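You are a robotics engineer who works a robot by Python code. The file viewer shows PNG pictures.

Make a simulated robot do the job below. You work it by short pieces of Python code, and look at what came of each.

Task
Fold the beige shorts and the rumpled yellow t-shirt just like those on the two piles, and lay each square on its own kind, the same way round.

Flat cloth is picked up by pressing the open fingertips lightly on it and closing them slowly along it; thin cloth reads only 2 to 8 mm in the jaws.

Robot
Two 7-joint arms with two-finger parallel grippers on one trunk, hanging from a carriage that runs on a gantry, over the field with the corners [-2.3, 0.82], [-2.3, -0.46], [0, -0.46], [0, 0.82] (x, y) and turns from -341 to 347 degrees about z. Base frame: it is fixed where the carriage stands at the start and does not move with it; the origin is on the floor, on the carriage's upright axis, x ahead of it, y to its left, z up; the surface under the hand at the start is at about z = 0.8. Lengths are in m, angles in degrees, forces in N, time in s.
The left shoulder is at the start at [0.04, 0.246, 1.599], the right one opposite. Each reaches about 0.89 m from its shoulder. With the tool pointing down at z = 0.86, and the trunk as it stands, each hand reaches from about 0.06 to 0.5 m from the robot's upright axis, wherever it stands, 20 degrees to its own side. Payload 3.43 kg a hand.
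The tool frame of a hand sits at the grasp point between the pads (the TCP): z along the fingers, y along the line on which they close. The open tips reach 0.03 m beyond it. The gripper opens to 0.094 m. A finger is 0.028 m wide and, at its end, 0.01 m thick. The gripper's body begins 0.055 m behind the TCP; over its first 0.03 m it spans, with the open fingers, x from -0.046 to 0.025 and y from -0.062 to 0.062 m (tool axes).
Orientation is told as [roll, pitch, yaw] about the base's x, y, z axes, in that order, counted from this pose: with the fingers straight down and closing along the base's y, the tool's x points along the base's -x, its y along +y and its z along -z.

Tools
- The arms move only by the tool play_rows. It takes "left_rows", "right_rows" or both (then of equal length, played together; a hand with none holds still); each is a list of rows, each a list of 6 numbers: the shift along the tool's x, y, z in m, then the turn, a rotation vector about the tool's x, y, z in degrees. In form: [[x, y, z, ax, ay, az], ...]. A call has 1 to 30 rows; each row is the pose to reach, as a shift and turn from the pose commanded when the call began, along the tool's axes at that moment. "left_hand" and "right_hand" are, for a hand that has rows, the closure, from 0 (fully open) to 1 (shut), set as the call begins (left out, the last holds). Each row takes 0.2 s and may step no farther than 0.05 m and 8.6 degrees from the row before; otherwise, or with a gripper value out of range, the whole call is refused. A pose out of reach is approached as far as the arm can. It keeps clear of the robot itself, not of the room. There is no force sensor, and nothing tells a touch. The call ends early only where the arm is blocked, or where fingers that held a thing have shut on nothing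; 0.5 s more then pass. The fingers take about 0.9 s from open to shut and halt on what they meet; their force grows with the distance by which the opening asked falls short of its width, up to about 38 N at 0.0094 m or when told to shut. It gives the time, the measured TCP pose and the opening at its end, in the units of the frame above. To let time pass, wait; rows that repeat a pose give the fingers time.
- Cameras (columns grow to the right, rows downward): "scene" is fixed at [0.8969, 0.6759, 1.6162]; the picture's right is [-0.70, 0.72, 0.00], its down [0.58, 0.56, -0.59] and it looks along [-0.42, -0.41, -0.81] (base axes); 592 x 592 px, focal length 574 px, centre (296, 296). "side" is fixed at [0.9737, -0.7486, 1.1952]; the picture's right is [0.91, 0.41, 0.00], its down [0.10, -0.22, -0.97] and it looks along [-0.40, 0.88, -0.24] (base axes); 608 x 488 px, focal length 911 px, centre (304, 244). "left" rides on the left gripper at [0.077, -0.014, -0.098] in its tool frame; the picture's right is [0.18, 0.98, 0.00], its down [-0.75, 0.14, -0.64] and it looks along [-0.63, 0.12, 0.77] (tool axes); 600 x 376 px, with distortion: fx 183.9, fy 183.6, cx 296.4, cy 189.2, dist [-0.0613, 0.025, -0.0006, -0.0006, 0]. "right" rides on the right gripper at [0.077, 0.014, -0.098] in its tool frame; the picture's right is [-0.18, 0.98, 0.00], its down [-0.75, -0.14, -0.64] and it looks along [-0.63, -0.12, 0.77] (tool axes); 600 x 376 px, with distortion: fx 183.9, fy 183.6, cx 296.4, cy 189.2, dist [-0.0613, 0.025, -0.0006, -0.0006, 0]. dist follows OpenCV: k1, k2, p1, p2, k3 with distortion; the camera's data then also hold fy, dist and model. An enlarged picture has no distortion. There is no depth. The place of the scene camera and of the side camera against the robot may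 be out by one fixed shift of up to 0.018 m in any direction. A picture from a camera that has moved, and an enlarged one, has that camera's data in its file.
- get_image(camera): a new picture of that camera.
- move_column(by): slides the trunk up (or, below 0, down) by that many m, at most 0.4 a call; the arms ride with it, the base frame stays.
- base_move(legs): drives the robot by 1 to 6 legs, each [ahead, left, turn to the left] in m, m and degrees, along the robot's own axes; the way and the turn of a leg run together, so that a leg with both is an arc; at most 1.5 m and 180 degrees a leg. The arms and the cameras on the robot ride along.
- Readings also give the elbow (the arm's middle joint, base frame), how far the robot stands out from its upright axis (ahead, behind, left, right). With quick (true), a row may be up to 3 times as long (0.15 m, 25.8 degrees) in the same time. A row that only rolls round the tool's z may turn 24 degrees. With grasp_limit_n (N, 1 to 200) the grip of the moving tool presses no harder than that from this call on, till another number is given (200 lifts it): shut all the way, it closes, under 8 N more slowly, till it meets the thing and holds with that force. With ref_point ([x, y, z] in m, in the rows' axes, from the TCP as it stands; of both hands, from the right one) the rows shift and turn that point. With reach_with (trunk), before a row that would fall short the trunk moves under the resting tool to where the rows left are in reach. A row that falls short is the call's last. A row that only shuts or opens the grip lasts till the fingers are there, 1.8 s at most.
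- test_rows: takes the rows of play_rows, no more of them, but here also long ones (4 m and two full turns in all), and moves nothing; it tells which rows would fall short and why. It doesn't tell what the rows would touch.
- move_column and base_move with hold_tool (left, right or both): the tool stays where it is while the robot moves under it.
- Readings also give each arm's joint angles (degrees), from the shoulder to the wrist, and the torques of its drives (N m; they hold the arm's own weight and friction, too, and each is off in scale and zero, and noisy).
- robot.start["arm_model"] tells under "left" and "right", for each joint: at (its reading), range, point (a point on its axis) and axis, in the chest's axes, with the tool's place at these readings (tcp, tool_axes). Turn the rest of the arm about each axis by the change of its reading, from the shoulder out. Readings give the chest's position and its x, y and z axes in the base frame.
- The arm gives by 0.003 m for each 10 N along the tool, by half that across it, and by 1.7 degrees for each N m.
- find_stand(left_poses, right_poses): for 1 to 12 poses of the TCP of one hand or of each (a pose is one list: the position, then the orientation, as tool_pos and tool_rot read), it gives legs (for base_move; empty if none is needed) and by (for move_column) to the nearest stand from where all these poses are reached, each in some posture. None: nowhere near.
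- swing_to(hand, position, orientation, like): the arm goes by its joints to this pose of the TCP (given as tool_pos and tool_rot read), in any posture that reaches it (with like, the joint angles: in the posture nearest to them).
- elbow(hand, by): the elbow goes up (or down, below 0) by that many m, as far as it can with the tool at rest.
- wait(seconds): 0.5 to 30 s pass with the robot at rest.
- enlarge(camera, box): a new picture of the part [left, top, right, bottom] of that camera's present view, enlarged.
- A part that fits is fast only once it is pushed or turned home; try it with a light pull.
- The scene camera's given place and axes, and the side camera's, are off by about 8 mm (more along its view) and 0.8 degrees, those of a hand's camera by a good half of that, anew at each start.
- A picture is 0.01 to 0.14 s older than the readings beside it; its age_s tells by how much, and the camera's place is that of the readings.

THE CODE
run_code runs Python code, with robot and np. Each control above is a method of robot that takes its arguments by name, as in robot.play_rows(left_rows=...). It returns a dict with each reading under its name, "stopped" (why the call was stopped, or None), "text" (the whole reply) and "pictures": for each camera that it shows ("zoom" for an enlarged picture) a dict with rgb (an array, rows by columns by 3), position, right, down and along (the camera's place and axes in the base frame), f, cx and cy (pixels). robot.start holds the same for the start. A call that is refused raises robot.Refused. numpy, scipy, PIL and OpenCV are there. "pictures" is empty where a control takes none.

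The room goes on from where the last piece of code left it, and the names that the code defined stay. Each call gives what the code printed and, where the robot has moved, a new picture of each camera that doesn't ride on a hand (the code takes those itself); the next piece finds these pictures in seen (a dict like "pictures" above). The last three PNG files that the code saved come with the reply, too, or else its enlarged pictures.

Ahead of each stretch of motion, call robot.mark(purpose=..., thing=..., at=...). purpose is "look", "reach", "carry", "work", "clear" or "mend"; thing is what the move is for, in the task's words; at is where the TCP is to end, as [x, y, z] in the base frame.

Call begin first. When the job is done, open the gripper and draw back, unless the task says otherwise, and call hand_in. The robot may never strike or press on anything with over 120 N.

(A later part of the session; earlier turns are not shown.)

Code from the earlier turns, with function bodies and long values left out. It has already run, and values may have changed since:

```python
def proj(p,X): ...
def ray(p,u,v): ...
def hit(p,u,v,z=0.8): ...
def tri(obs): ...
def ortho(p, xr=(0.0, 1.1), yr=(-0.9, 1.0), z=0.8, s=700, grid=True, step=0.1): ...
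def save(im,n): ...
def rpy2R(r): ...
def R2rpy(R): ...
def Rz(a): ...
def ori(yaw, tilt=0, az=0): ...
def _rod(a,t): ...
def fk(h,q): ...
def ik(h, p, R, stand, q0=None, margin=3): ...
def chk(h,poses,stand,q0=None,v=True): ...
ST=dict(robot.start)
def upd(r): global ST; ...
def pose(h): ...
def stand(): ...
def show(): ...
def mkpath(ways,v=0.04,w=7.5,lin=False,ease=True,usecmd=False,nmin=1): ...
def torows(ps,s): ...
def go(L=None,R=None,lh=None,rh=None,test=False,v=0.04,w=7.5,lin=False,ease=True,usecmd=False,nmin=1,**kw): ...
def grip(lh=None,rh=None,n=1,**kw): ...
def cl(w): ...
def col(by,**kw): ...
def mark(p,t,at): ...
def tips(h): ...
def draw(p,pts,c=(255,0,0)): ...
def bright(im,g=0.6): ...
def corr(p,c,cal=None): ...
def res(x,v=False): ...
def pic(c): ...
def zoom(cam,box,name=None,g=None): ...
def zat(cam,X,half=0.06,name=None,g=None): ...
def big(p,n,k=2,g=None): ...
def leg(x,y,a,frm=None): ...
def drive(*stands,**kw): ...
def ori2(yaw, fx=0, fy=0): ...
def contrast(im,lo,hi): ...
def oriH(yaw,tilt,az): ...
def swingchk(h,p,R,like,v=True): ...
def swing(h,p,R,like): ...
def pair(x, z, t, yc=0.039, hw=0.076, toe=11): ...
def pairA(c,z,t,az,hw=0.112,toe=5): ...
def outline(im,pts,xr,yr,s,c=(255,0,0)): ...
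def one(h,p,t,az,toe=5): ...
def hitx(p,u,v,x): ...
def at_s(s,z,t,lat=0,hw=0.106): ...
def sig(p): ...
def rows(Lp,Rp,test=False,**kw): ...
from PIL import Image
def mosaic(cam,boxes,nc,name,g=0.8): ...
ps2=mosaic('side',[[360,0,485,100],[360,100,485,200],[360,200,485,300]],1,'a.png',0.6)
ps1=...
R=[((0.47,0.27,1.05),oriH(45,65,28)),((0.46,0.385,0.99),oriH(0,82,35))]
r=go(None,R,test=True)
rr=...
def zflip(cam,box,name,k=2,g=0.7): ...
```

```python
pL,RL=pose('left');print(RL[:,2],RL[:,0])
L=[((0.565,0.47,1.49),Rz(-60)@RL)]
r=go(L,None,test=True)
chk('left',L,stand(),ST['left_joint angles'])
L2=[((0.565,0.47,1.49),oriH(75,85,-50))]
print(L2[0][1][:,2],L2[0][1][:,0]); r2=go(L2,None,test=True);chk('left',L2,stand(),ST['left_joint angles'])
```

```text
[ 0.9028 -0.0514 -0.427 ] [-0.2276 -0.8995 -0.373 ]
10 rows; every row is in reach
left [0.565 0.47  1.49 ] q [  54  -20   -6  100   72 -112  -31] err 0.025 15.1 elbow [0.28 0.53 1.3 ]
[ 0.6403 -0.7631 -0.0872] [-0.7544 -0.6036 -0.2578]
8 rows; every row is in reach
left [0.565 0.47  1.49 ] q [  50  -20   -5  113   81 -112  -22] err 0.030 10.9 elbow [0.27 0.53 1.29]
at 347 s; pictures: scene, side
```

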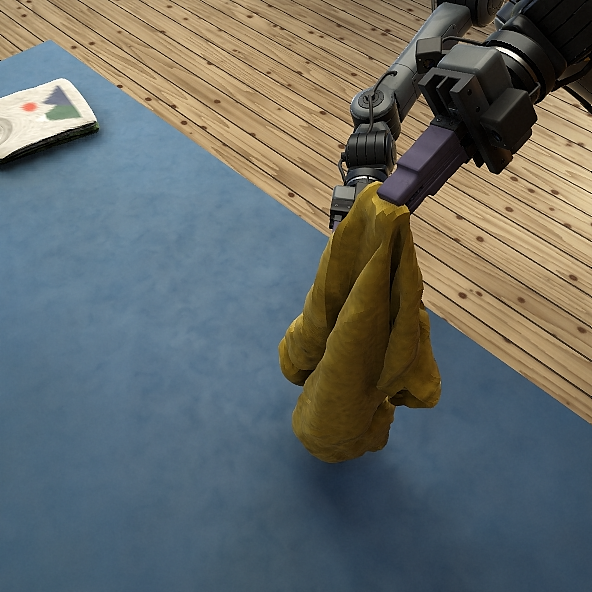

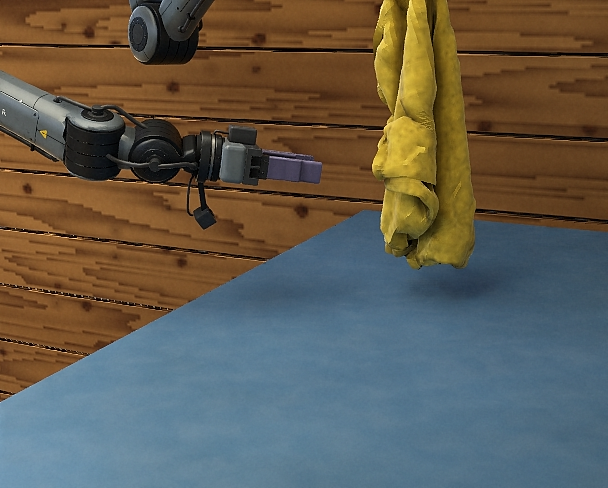

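```python
L2=[((0.565,0.485,1.49),oriH(80,85,-50))]
mark('work','yellow t-shirt: turn its lower shoulder to the right hand',[0.565,0.485,1.49])
r=go(L2,None,v=0.03,w=6); print(r['text'][:300]); show()
upd(robot.wait(seconds=0.5))
zs=zat('side',np.array([0.585,0.46,1.08]),0.1);big(zs,'a.png',2,0.6)
zc=zflip('right',[215,110,375,250],'b.png',2)
z=zat('scene',np.array([0.585,0.46,1.15]),0.13);big(z,'c.png',2,0.55)
```

```text
time_s: 351.2
left_tool_pos: [0.5641, 0.485, 1.49]
left_tool_rot: [-85.0, -10.0, 38.6]
left_width: 0.0022
left_joint angles: [46.5, 14.1, -2.6, 106.5, -70.6, -24.2, 143.8]
left_joint torques: [18.63, 0.76, 2.96, 3.5, 2.36, 0.61, -0.04]
left_elbow: [0.261, 0.728, 1.264]
right_tool_pos: [0.4607, 0.384
left [0.5641 0.485  1.49  ] [-85.  -10.   38.6] w 0.0022 q [ 46  14  -3 106 -71 -24 144] elb [0.261, 0.728, 1.264]
right [0.4607 0.3849 0.9895] [ -1.8 -81.8  36.6] w 0.0496 q [-10 -10  -2  84 -31   0 -17] elb [-0.021, 0.211, 1.133]
stand (-0.0345, 0.3965, 0.5, 1.4672) t 351.2
at 353 s; pictures: scene, side, a.png, b.png, c.png
```

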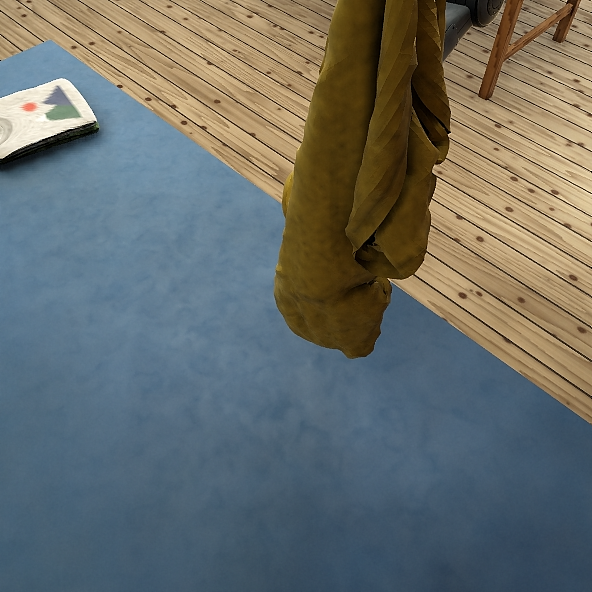

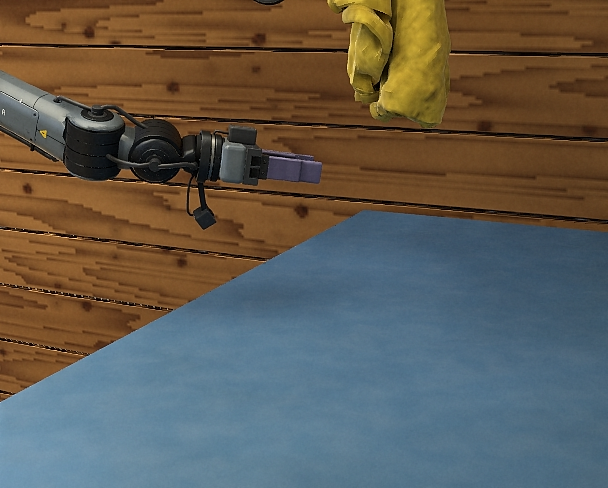

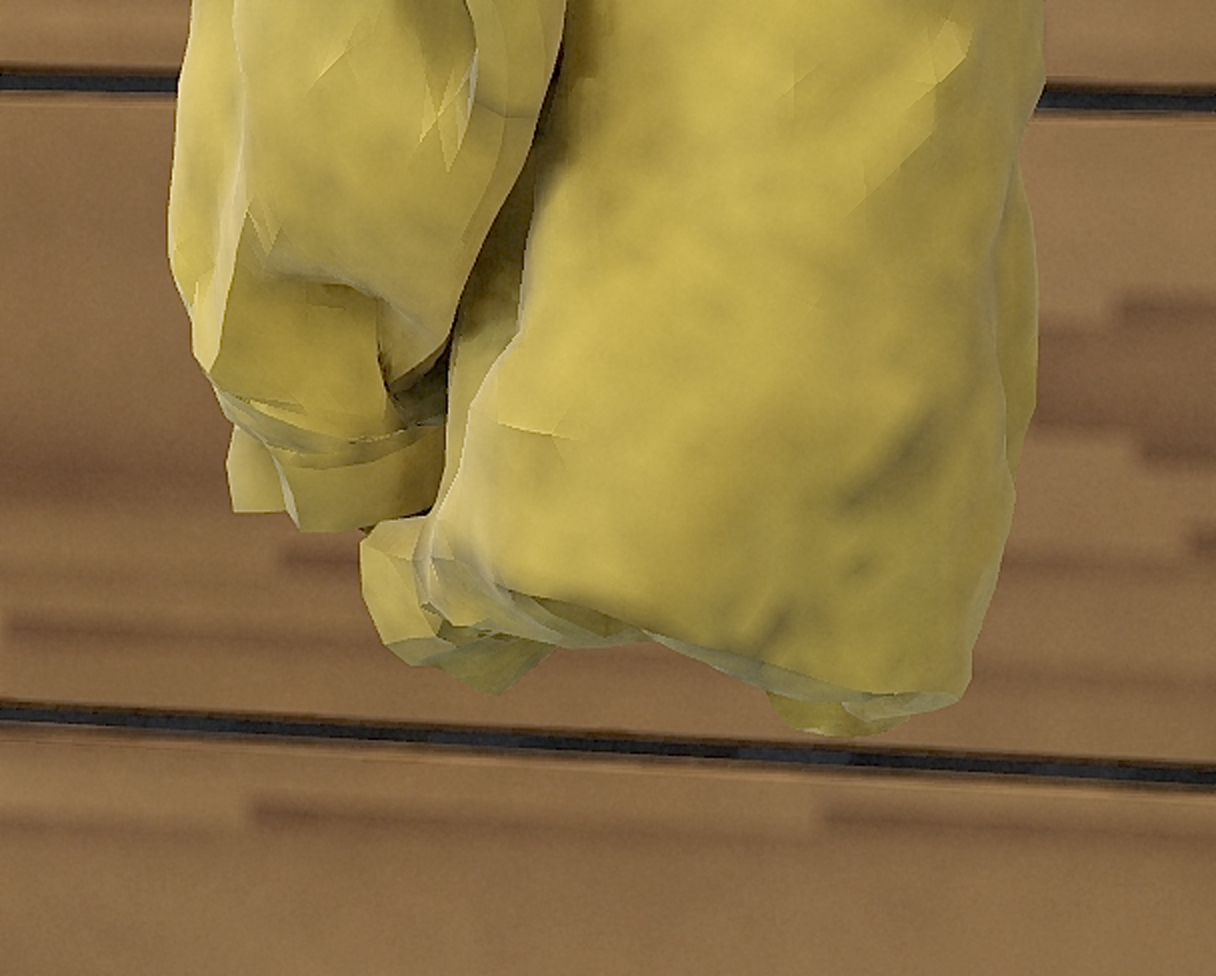

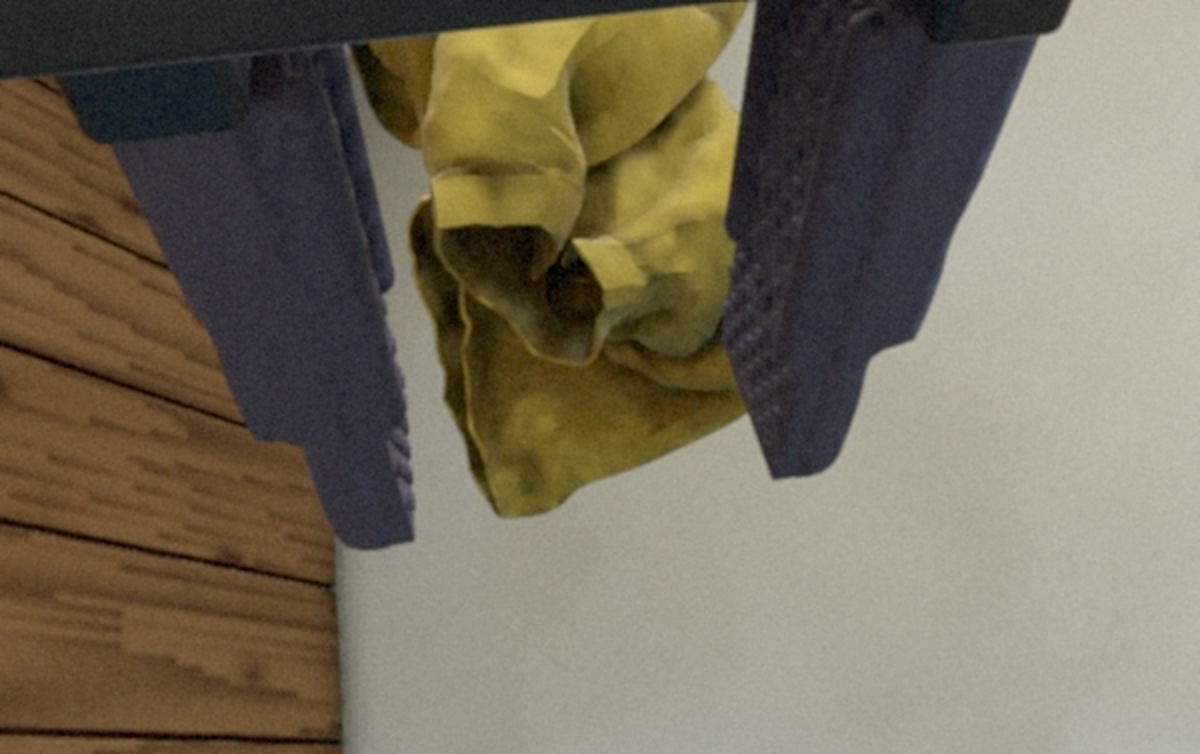

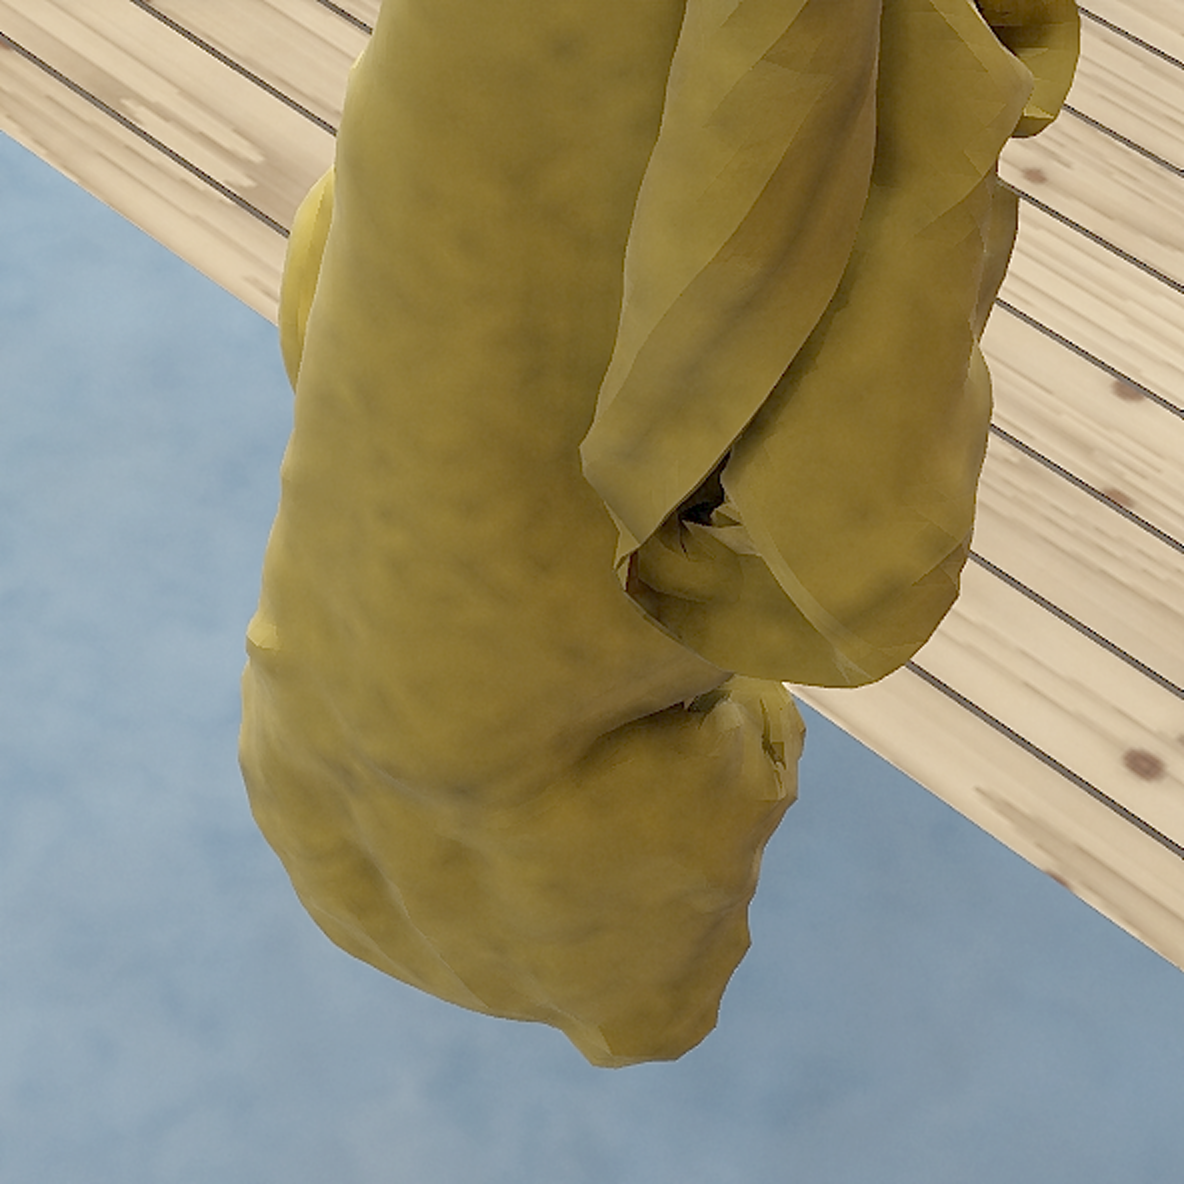

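```python
def uf(z,u,v,k=2): return (z,z['rgb'].shape[1]-1-u/k,z['rgb'].shape[0]-1-v/k)
zs=zat('side',np.array([0.585,0.46,1.08]),0.1);big(zs,'a.png',2,0.6)
zc=zflip('right',[215,110,375,250],'b.png',2)
z=zat('scene',np.array([0.585,0.46,1.15]),0.13)
print('sleeve corner',tri([uf(zc,510,516),(zs,840/2,735/2),(z,610/2,1066/2)]))
print('collar',tri([uf(zc,585,364),(zs,497/2,692/2)]))
print('collar2',tri([uf(zc,575,240),(zs,362/2,540/2)]))
print('shoulder',tri([(z,340/2,950/2),(zs,965/2,690/2)]))
print('shoulder',tri([(z,300/2,900/2),(zs,965/2,690/2)]))
print('seam',tri([uf(zc,720,388),(zs,660/2,635/2)]))
print('seam',tri([uf(zc,680,355),(zs,540/2,640/2)]))
print('seam',tri([uf(zc,640,300),(zs,430/2,590/2)]))
```

```text
sleeve corner (array([0.613 , 0.5033, 1.0371]), [array([-0.6, -1.5]), array([5.9, 1.2]), array([ 2.6, -5. ])])
collar (array([0.5708, 0.4434, 1.0498]), [array([-0.7, -1.6]), array([-1.4, -2.6])])
collar2 (array([0.5526, 0.4293, 1.0743]), [array([-0.4, -1.1]), array([-1.1, -1.5])])
shoulder (array([0.6472, 0.443 , 1.0535]), [array([-1.7,  3.2]), array([-4.8, -2.7])])
shoulder (array([0.6484, 0.4288, 1.0565]), [array([-4.6,  8.7]), array([-13.2,  -7.6])])
seam (array([0.6083, 0.423 , 1.0549]), [array([ 4.8, 11.6]), array([ 9.5, 21.3])])
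seam (array([0.5874, 0.4237, 1.0557]), [array([3.2, 7.9]), array([ 6.7, 13.3])])
seam (array([0.5687, 0.4231, 1.064 ]), [array([2.4, 6.2]), array([5.7, 9.5])])
at 355 s; pictures: a.png, b.png
```

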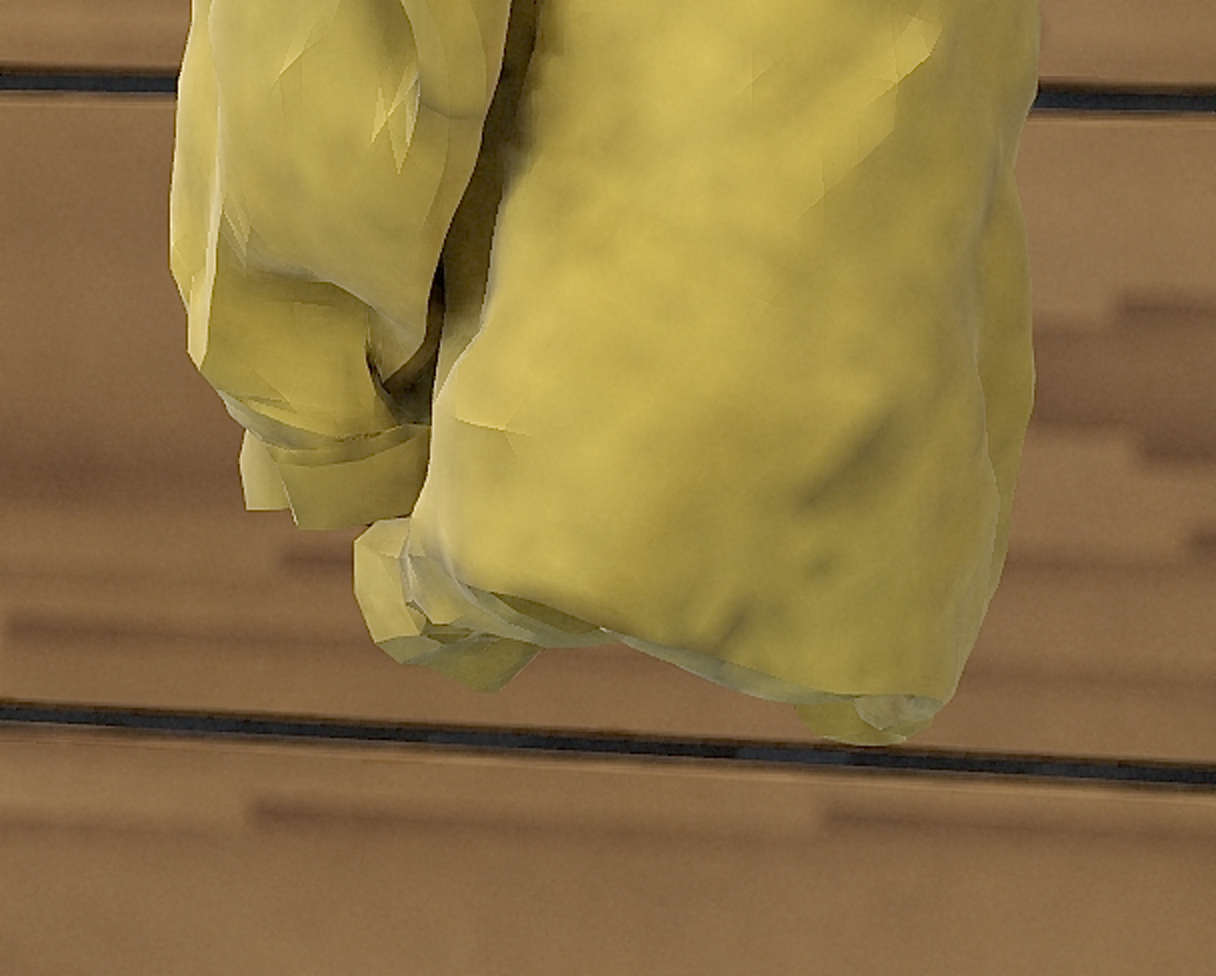

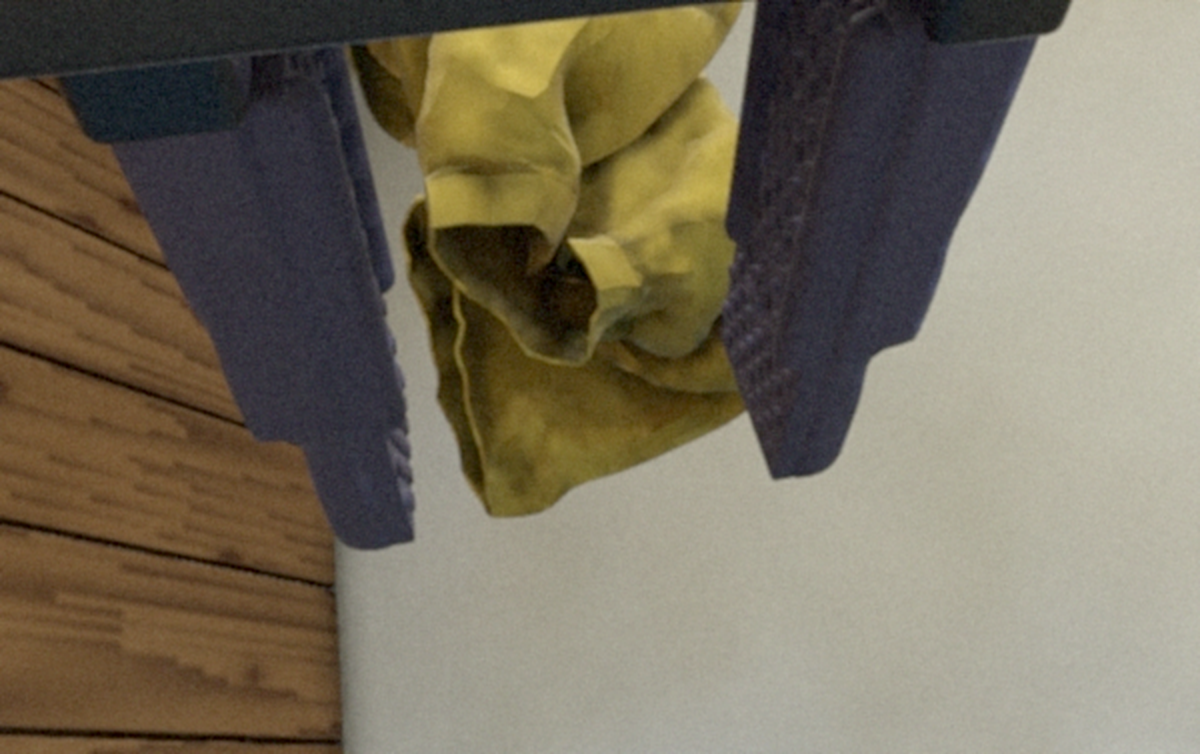

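```python
pL,RL=pose('left');D=np.array([-0.08,-0.05,0.13])
G=np.array([0.628,0.476,1.04])+D
RG=oriH(-90,142,30);print(RG[:,2],RG[:,0],G)
L=[(pL+D*[0.5,0.5,0.8],RL),(pL+D,RL)]
pre=G-RG[:,2]*0.075+[0,0,-0.005]
R=[((0.47,0.375,1.02),oriH(-45,110,33)),(pre,RG)]
r=go(L,R,test=True)
chk('left',L,stand(),ST['left_joint angles'])
chk('right',R+[(G-RG[:,2]*0.01,RG)],stand(),ST['right_joint angles'])
```

```text
[0.5332 0.3078 0.788 ] [-0.5    0.866 -0.   ] [0.548 0.426 1.17 ]
16 rows; left hand would fall short: row 16 (row 16: joint 5, 7 at its end (1 is at the shoulder); short by 0.005 m and 0.0 degrees; another posture of the arm reaches the last pose; with reach_with the robot looks for a place from which the rows are in reach)
left [0.524 0.46  1.594] q [ 62  14  -6 109 -80 -28 164] err 0.000 0.0 elbow [0.31 0.72 1.34]
left [0.484 0.435 1.62 ] q [ 65  12  -8 114 -81 -30 169] err 0.010 2.2 elbow [0.32 0.71 1.35]
right [0.47  0.375 1.02 ] q [  1 -11   8  60 -52  34  12] err 0.000 0.0 elbow [0.04 0.21 1.13]
right [0.508 0.403 1.106] q [ 25  -7 -21  30 -40  85  58] err 0.000 0.0 elbow [0.18 0.21 1.18]
right [0.543 0.423 1.162] q [ 25 -10 -12  38 -43  73  57] err 0.000 0.0 elbow [0.18 0.22 1.18]
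at 355 s; pictures: scene, side
```

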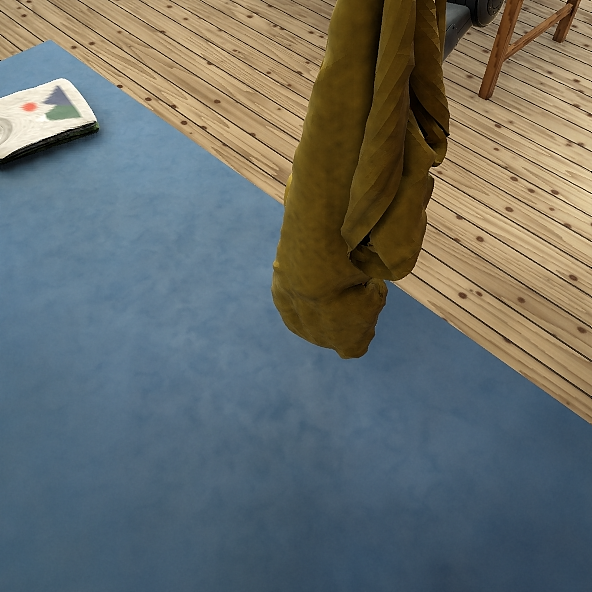

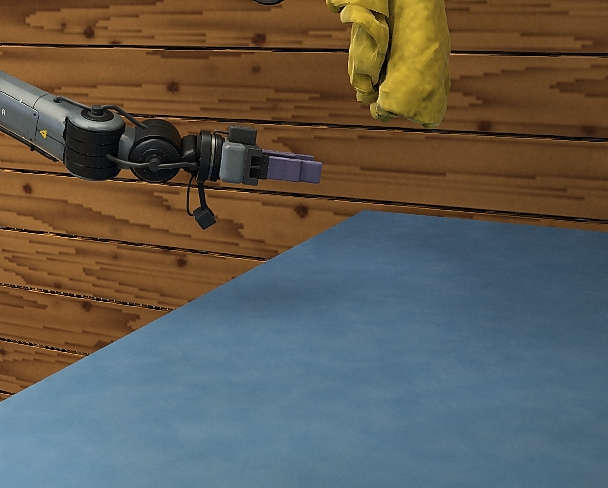

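```python
D=np.array([-0.065,-0.04,0.13]);RL2=oriH(73,96,-50)
G=np.array([0.628,0.476,1.045])+D
L=[(pL+D*[0.5,0.5,0.8],oriH(76,92,-50)),(pL+D,RL2)]
pre=G-RG[:,2]*0.075+[0,0,-0.012]
R=[((0.47,0.375,1.02),oriH(-45,110,33)),(pre,RG)]
r=go(L,R,test=True)
chk('left',L,stand(),ST['left_joint angles'])
if 'every row' in r['text']:
    mark('reach','yellow t-shirt shoulder',list(G))
    go(L,R,rh=cl(0.04),w=7);show()
    upd(robot.wait(seconds=1.0))
    rr=pic('right');big(rr,'b.png',2,0.8)
    zs=zat('side',G-[0,0,0.03],0.09);big(zs,'a.png',2,0.6)
    zr=zat('right',G,0.06);big(zr,'c.png',2,0.7)
```

```text
16 rows; every row is in reach
left [0.532 0.465 1.594] q [ 56  12  -3 111 -72 -28 151] err 0.000 0.0 elbow [0.3  0.72 1.31]
left [0.499 0.445 1.62 ] q [ 57  10  -4 117 -70 -31 152] err 0.000 0.0 elbow [0.3  0.7  1.31]
left [0.4995 0.4439 1.6195] [-96.3 -17.   42.1] w 0.0022 q [ 57  10  -5 116 -69 -32 152] elb [0.297, 0.705, 1.311]
right [0.5229 0.4122 1.1039] [142.    0.1 -60.2] w 0.0396 q [ 34 -10 -24  14 -34  93  62] elb [0.213, 0.228, 1.208]
stand (-0.0345, 0.3965, 0.5, 1.4672) t 358.5
at 359 s; pictures: scene, side, b.png, a.png, c.png
```

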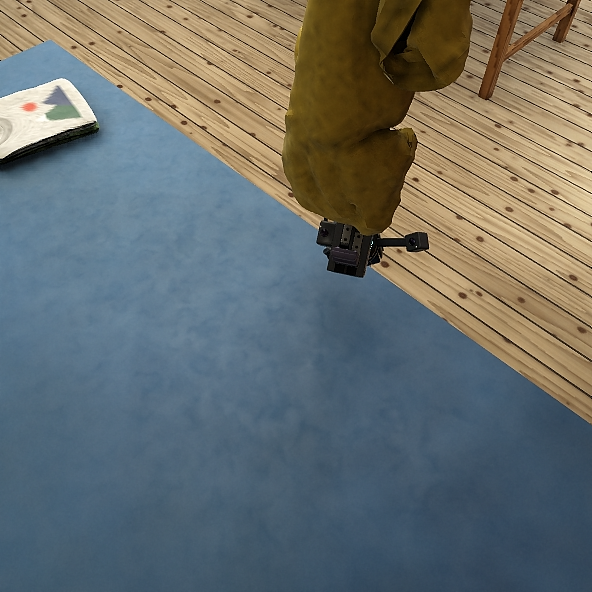

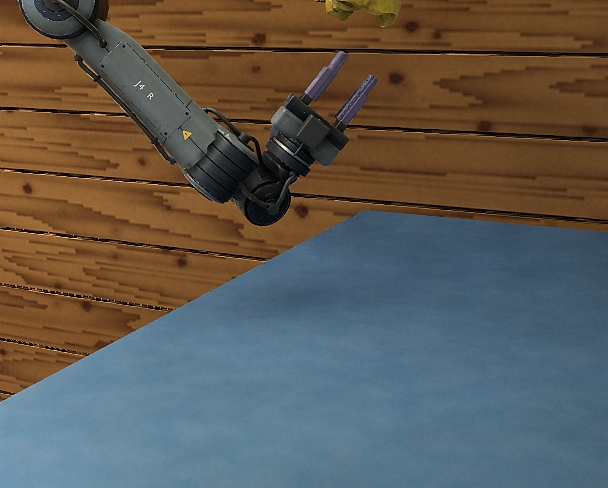

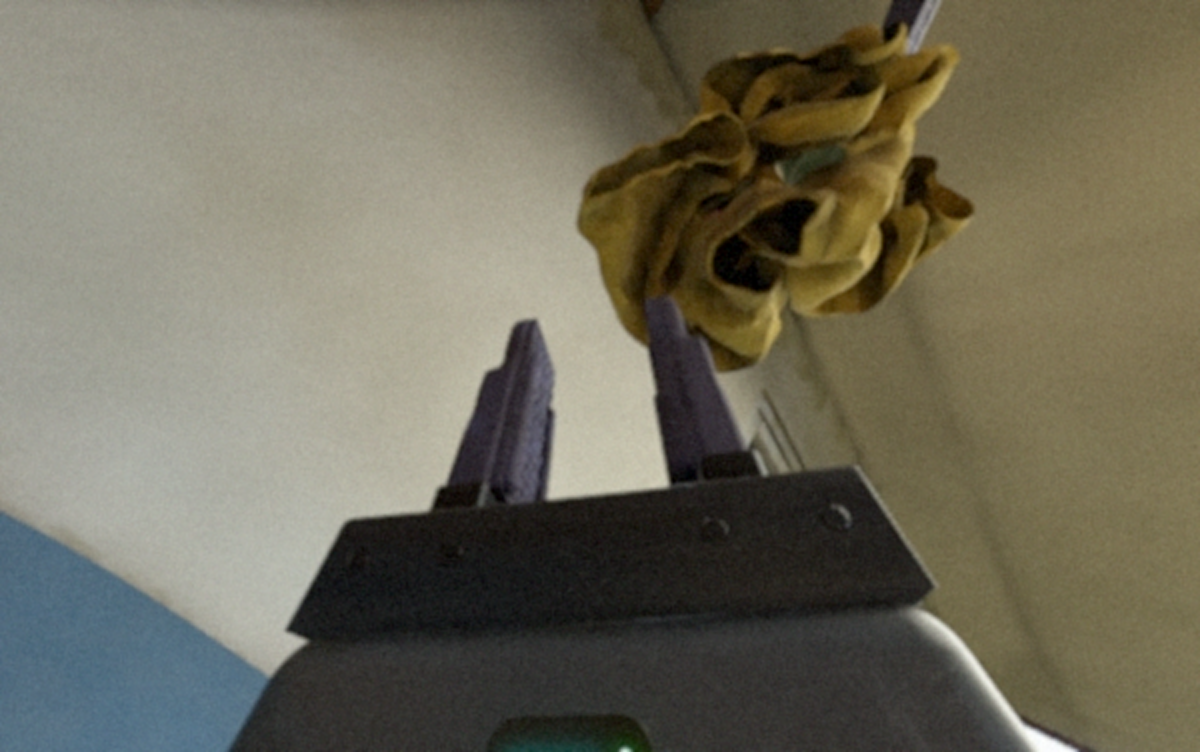

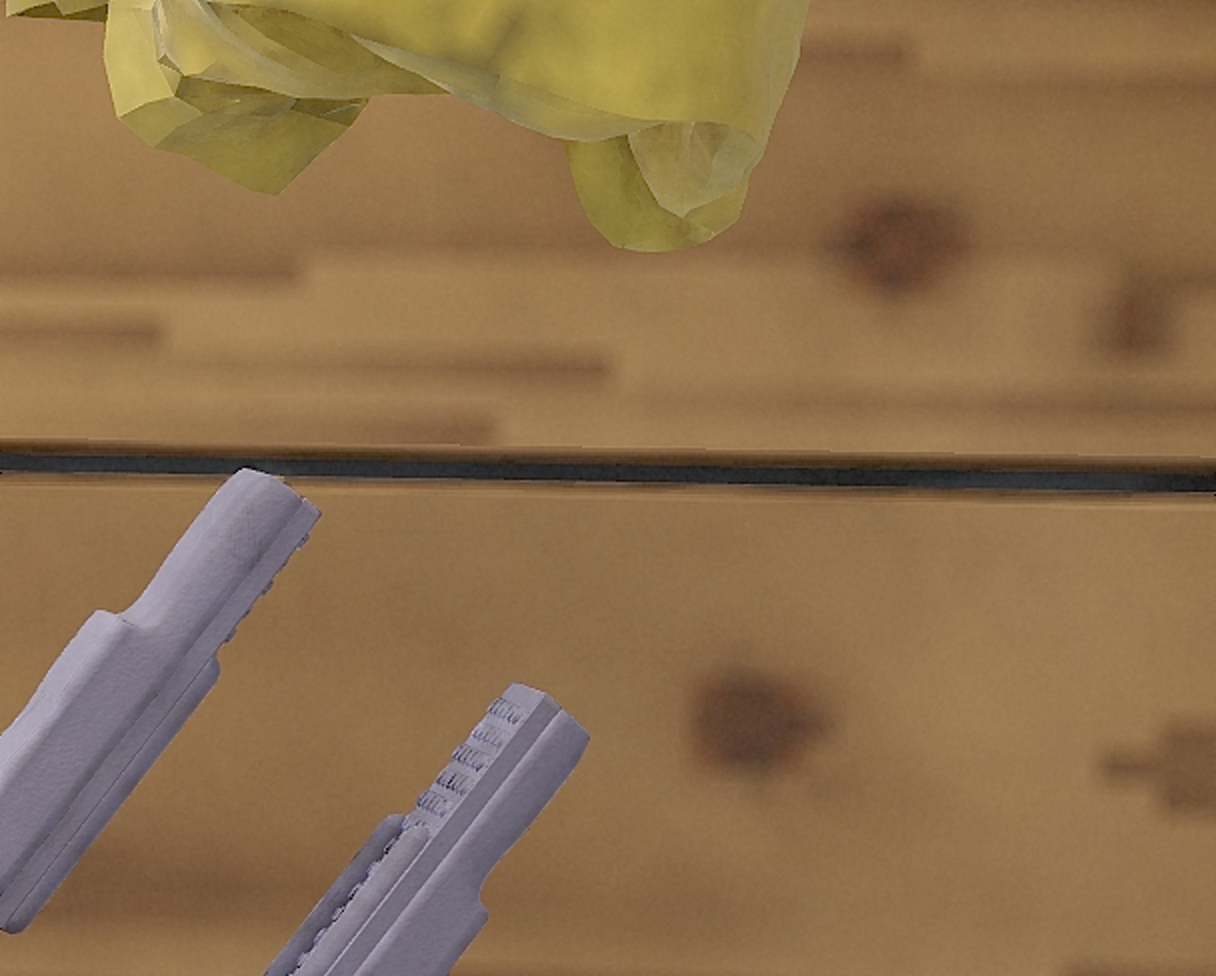

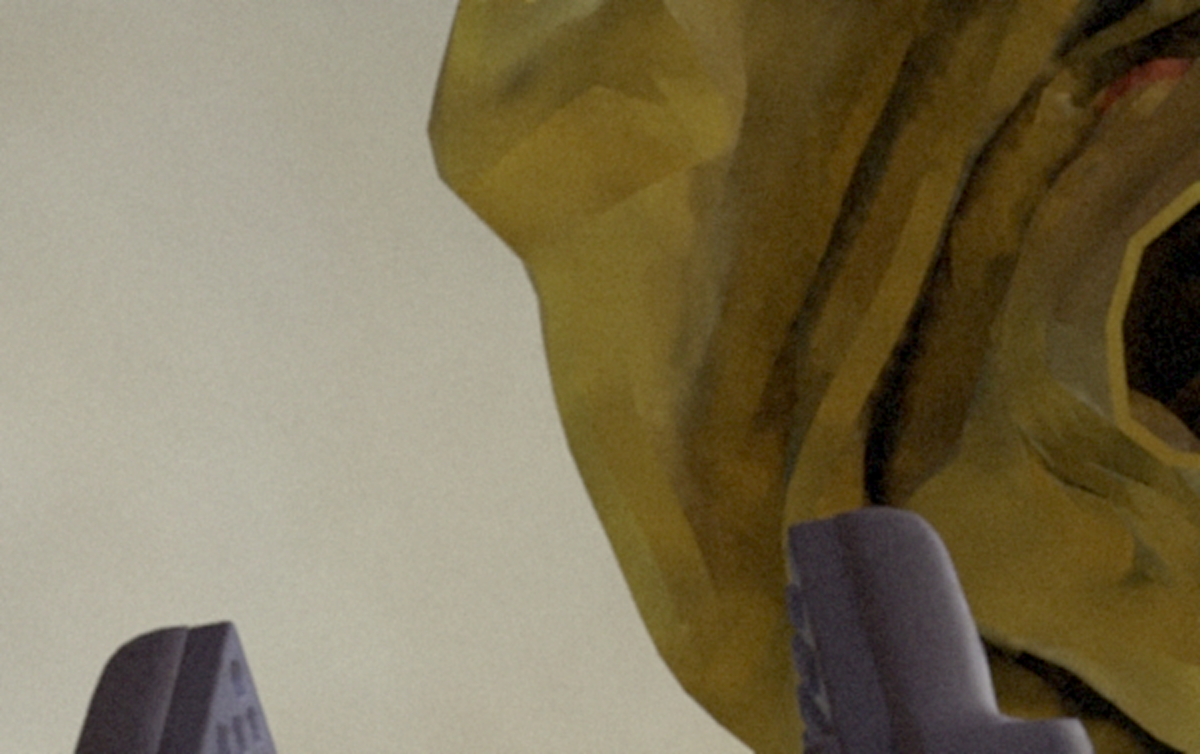

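```python
print(tri([(zr,435/2,150/2),(zs,655/2,252/2)]))
print(tri([(zr,590/2,420/2),(zs,690/2,210/2)]))
print(tri([(zr,730/2,700/2),(zs,735/2,150/2)]))
import time
def ymask(p):
    a=p['rgb'].astype(float);return (a[...,0]>1.0*a[...,1]*0.9)&(a[...,1]>2.0*a[...,2])&(a[...,1]>0.8*a[...,0])&(a[...,0]>40)
for i in range(6):
    q=zat('side',G-[0,0,0.03],0.09);m=ymask(q)[:200]
    ys,xs=np.nonzero(m);k=ys>ys.max()-6
    print(round(ST['time_s'],2),xs[k].mean(),ys.max(),xs[ys<40].max())
    time.sleep(0.2)
```

```text
(array([0.5609, 0.4625, 1.1736]), [array([ 8.5, -3.4]), array([4. , 4.3])])
(array([0.5742, 0.4335, 1.1815]), [array([-3.7,  1.4]), array([-2.1, -2.1])])
(array([0.5919, 0.3958, 1.191 ]), [array([-11. ,   3.7]), array([-7.4, -7. ])])
359.5 322.1304347826087 125 403
359.5 322.5725806451613 125 403
359.5 323.2201257861635 124 402
359.5 321.875 125 402
359.5 322.7716535433071 125 403
359.5 322.1525423728813 125 402
at 359 s; pictures: 695_zoom.png, 697_zoom.png, 699_zoom.png
```

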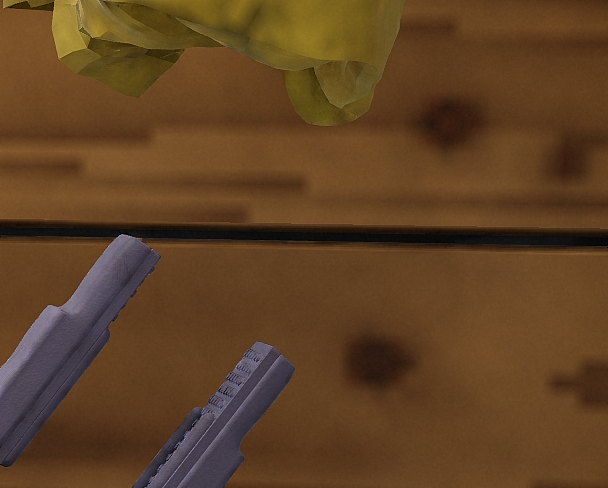

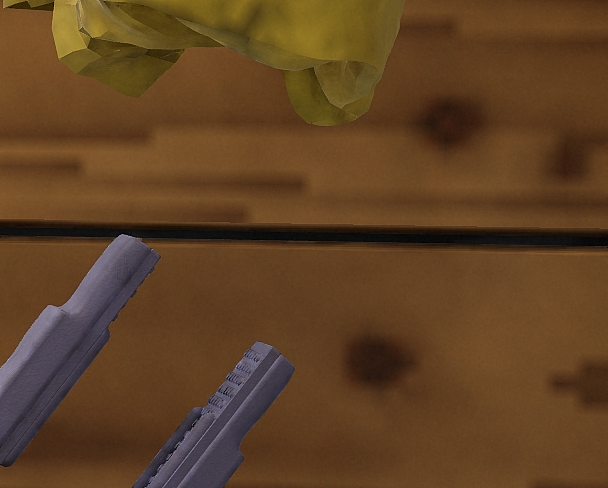

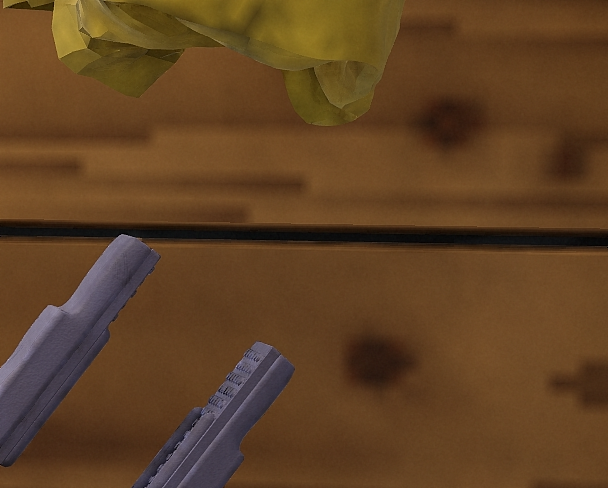

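```python
RG2=oriH(-90,149,27)
T=np.array([0.574,0.436,1.199]);P=T-0.03*RG2[:,2]
R=[(P-0.04*RG2[:,2]+[0.002,0.001,-0.004],oriH(-90,146,28)),(P,RG2)]
r=go(None,R,test=True);print(P)
if 'every row' in r['text']:
    go(None,R,rh=cl(0.046),v=0.02);show()
    rr=pic('right');big(rr,'b.png',2,0.7)
    zs=zat('side',G-[0,0,0.03],0.09);big(zs,'a.png',2,0.6)
    zr=zat('right',G,0.06);big(zr,'c.png',2,0.7)
```

```text
4 rows; every row is in reach
[0.5602 0.429  1.1733]
left [0.4997 0.4441 1.6195] [-96.3 -17.   42.2] w 0.0022 q [ 57  10  -5 116 -69 -32 152] elb [0.297, 0.705, 1.311]
right [0.5604 0.4292 1.1734] [149.3   0.1 -62.8] w 0.0455 q [ 36 -14 -20  20 -22  91  71] elb [0.223, 0.243, 1.222]
stand (-0.0345, 0.3965, 0.5, 1.4677) t 361.2
at 361 s; pictures: scene, side, b.png, a.png, c.png
```

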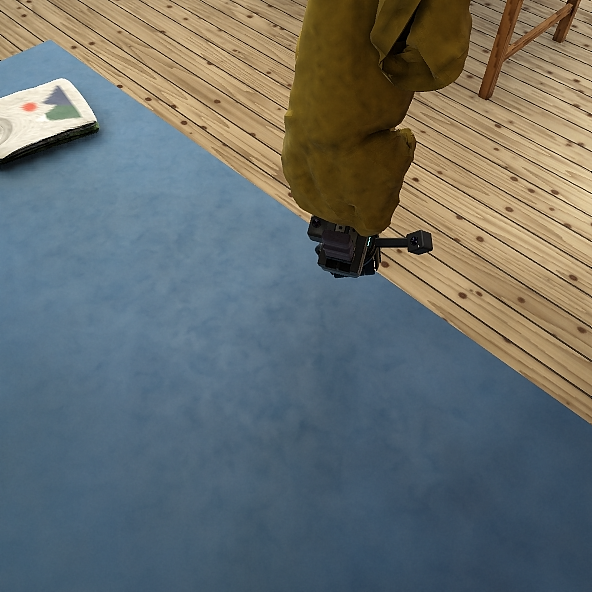

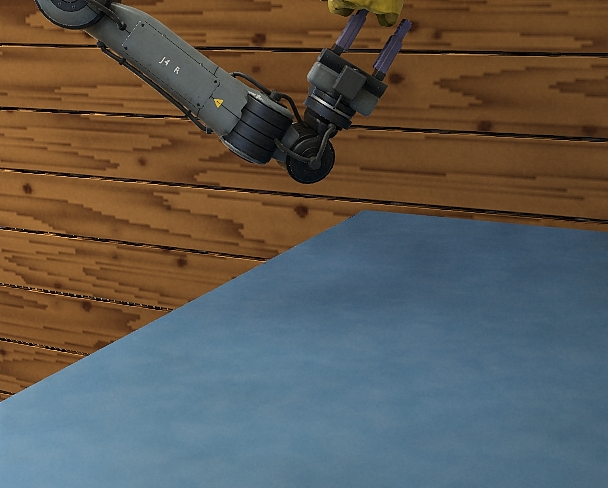

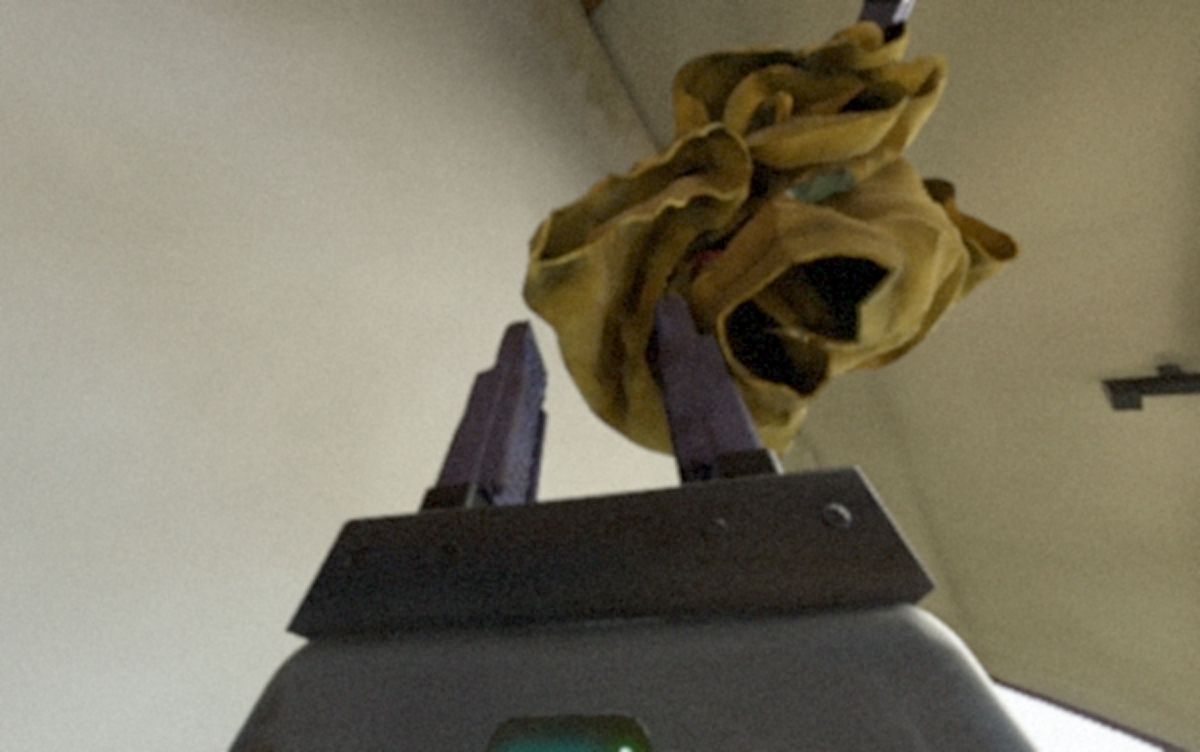

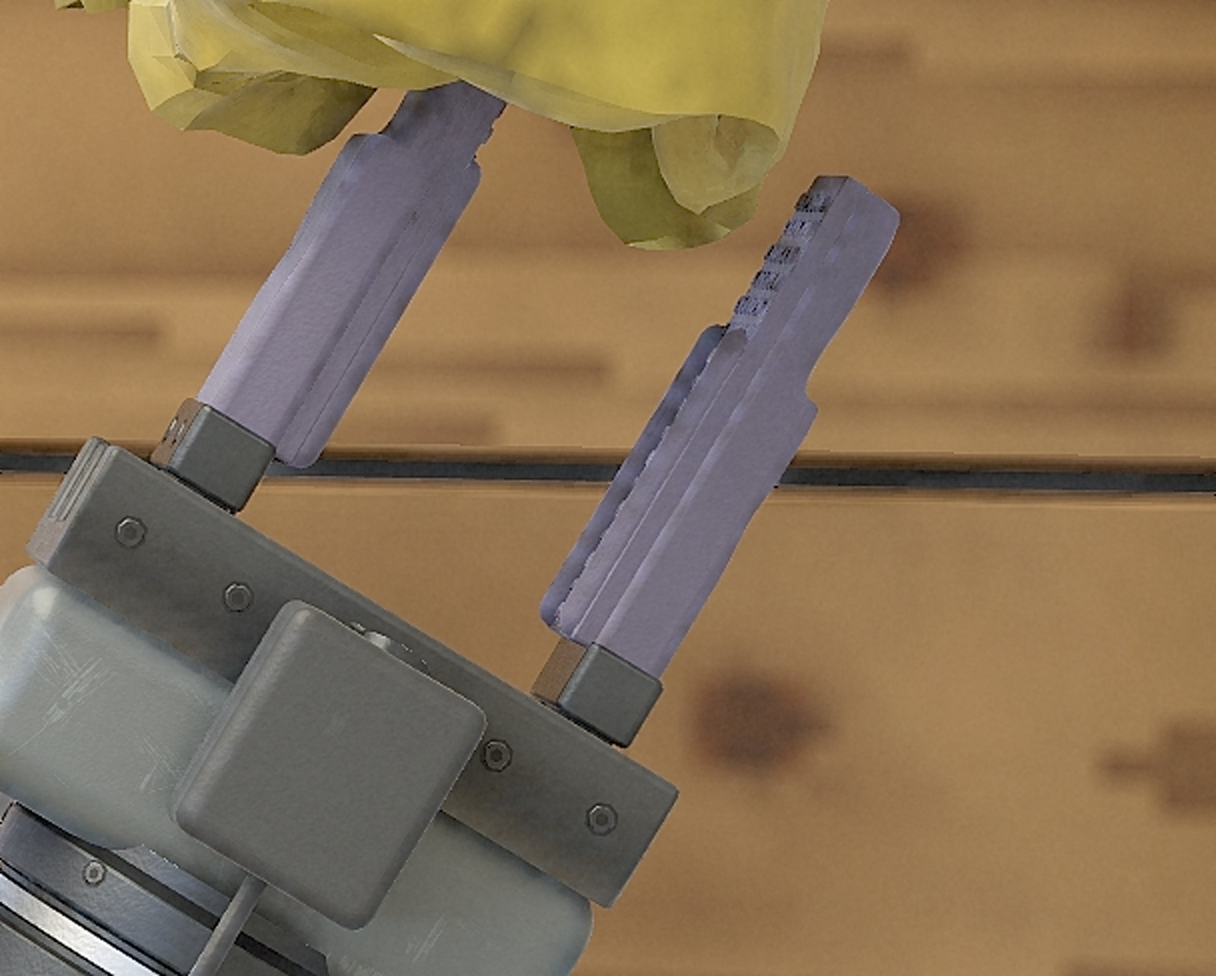

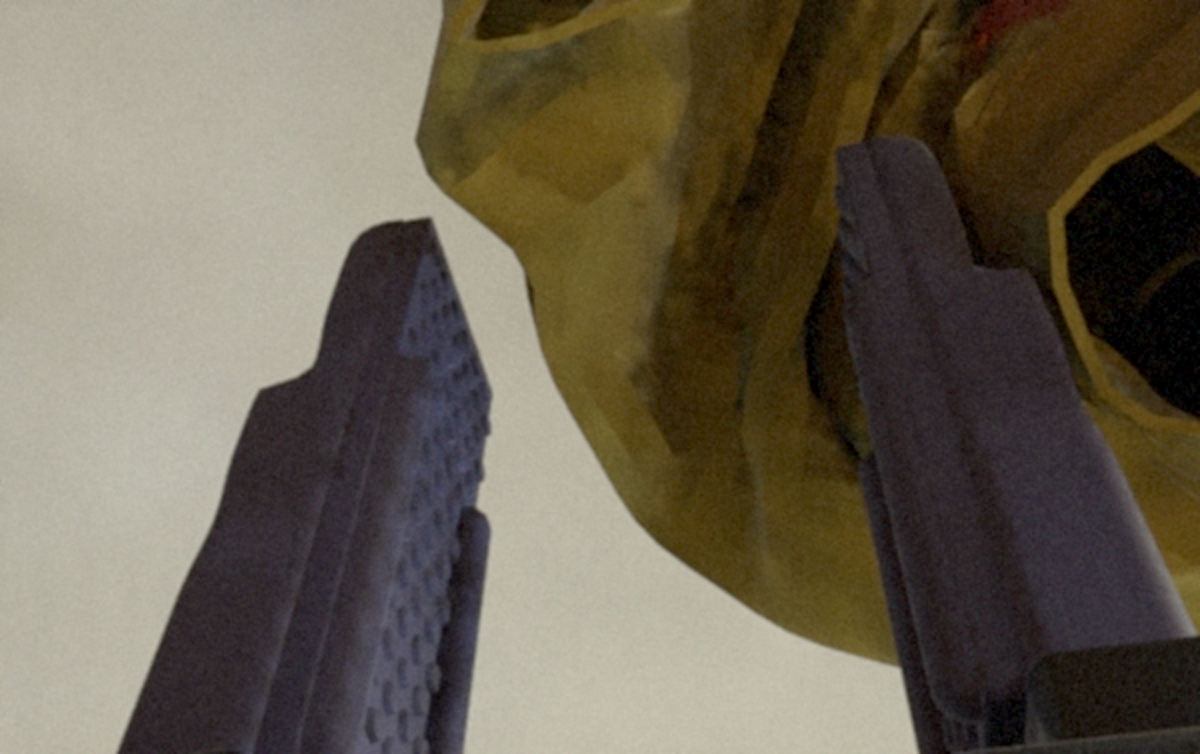

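```python
P2=P+[0.005,0.003,0.004]
go(None,[(P2,RG2)],v=0.02)
grip(rh=1.0);show()
rr=pic('right');big(rr,'b.png',2,0.7)
zs=zat('side',G-[0,0,0.03],0.09);big(zs,'a.png',2,0.6)
zr=zat('right',G,0.06);big(zr,'c.png',2,0.7)
```

```text
widths 0.0022 0.0026
left [0.4997 0.4441 1.6195] [-96.3 -17.   42.2] w 0.0022 q [ 57  10  -5 116 -69 -32 152] elb [0.297, 0.705, 1.311]
right [0.5651 0.4325 1.1767] [148.7   0.  -62.8] w 0.0026 q [ 37 -14 -20  20 -22  90  71] elb [0.2251, 0.245, 1.224]
stand (-0.0345, 0.3965, 0.5, 1.4677) t 363.3
at 364 s; pictures: scene, side, b.png, a.png, c.png
```

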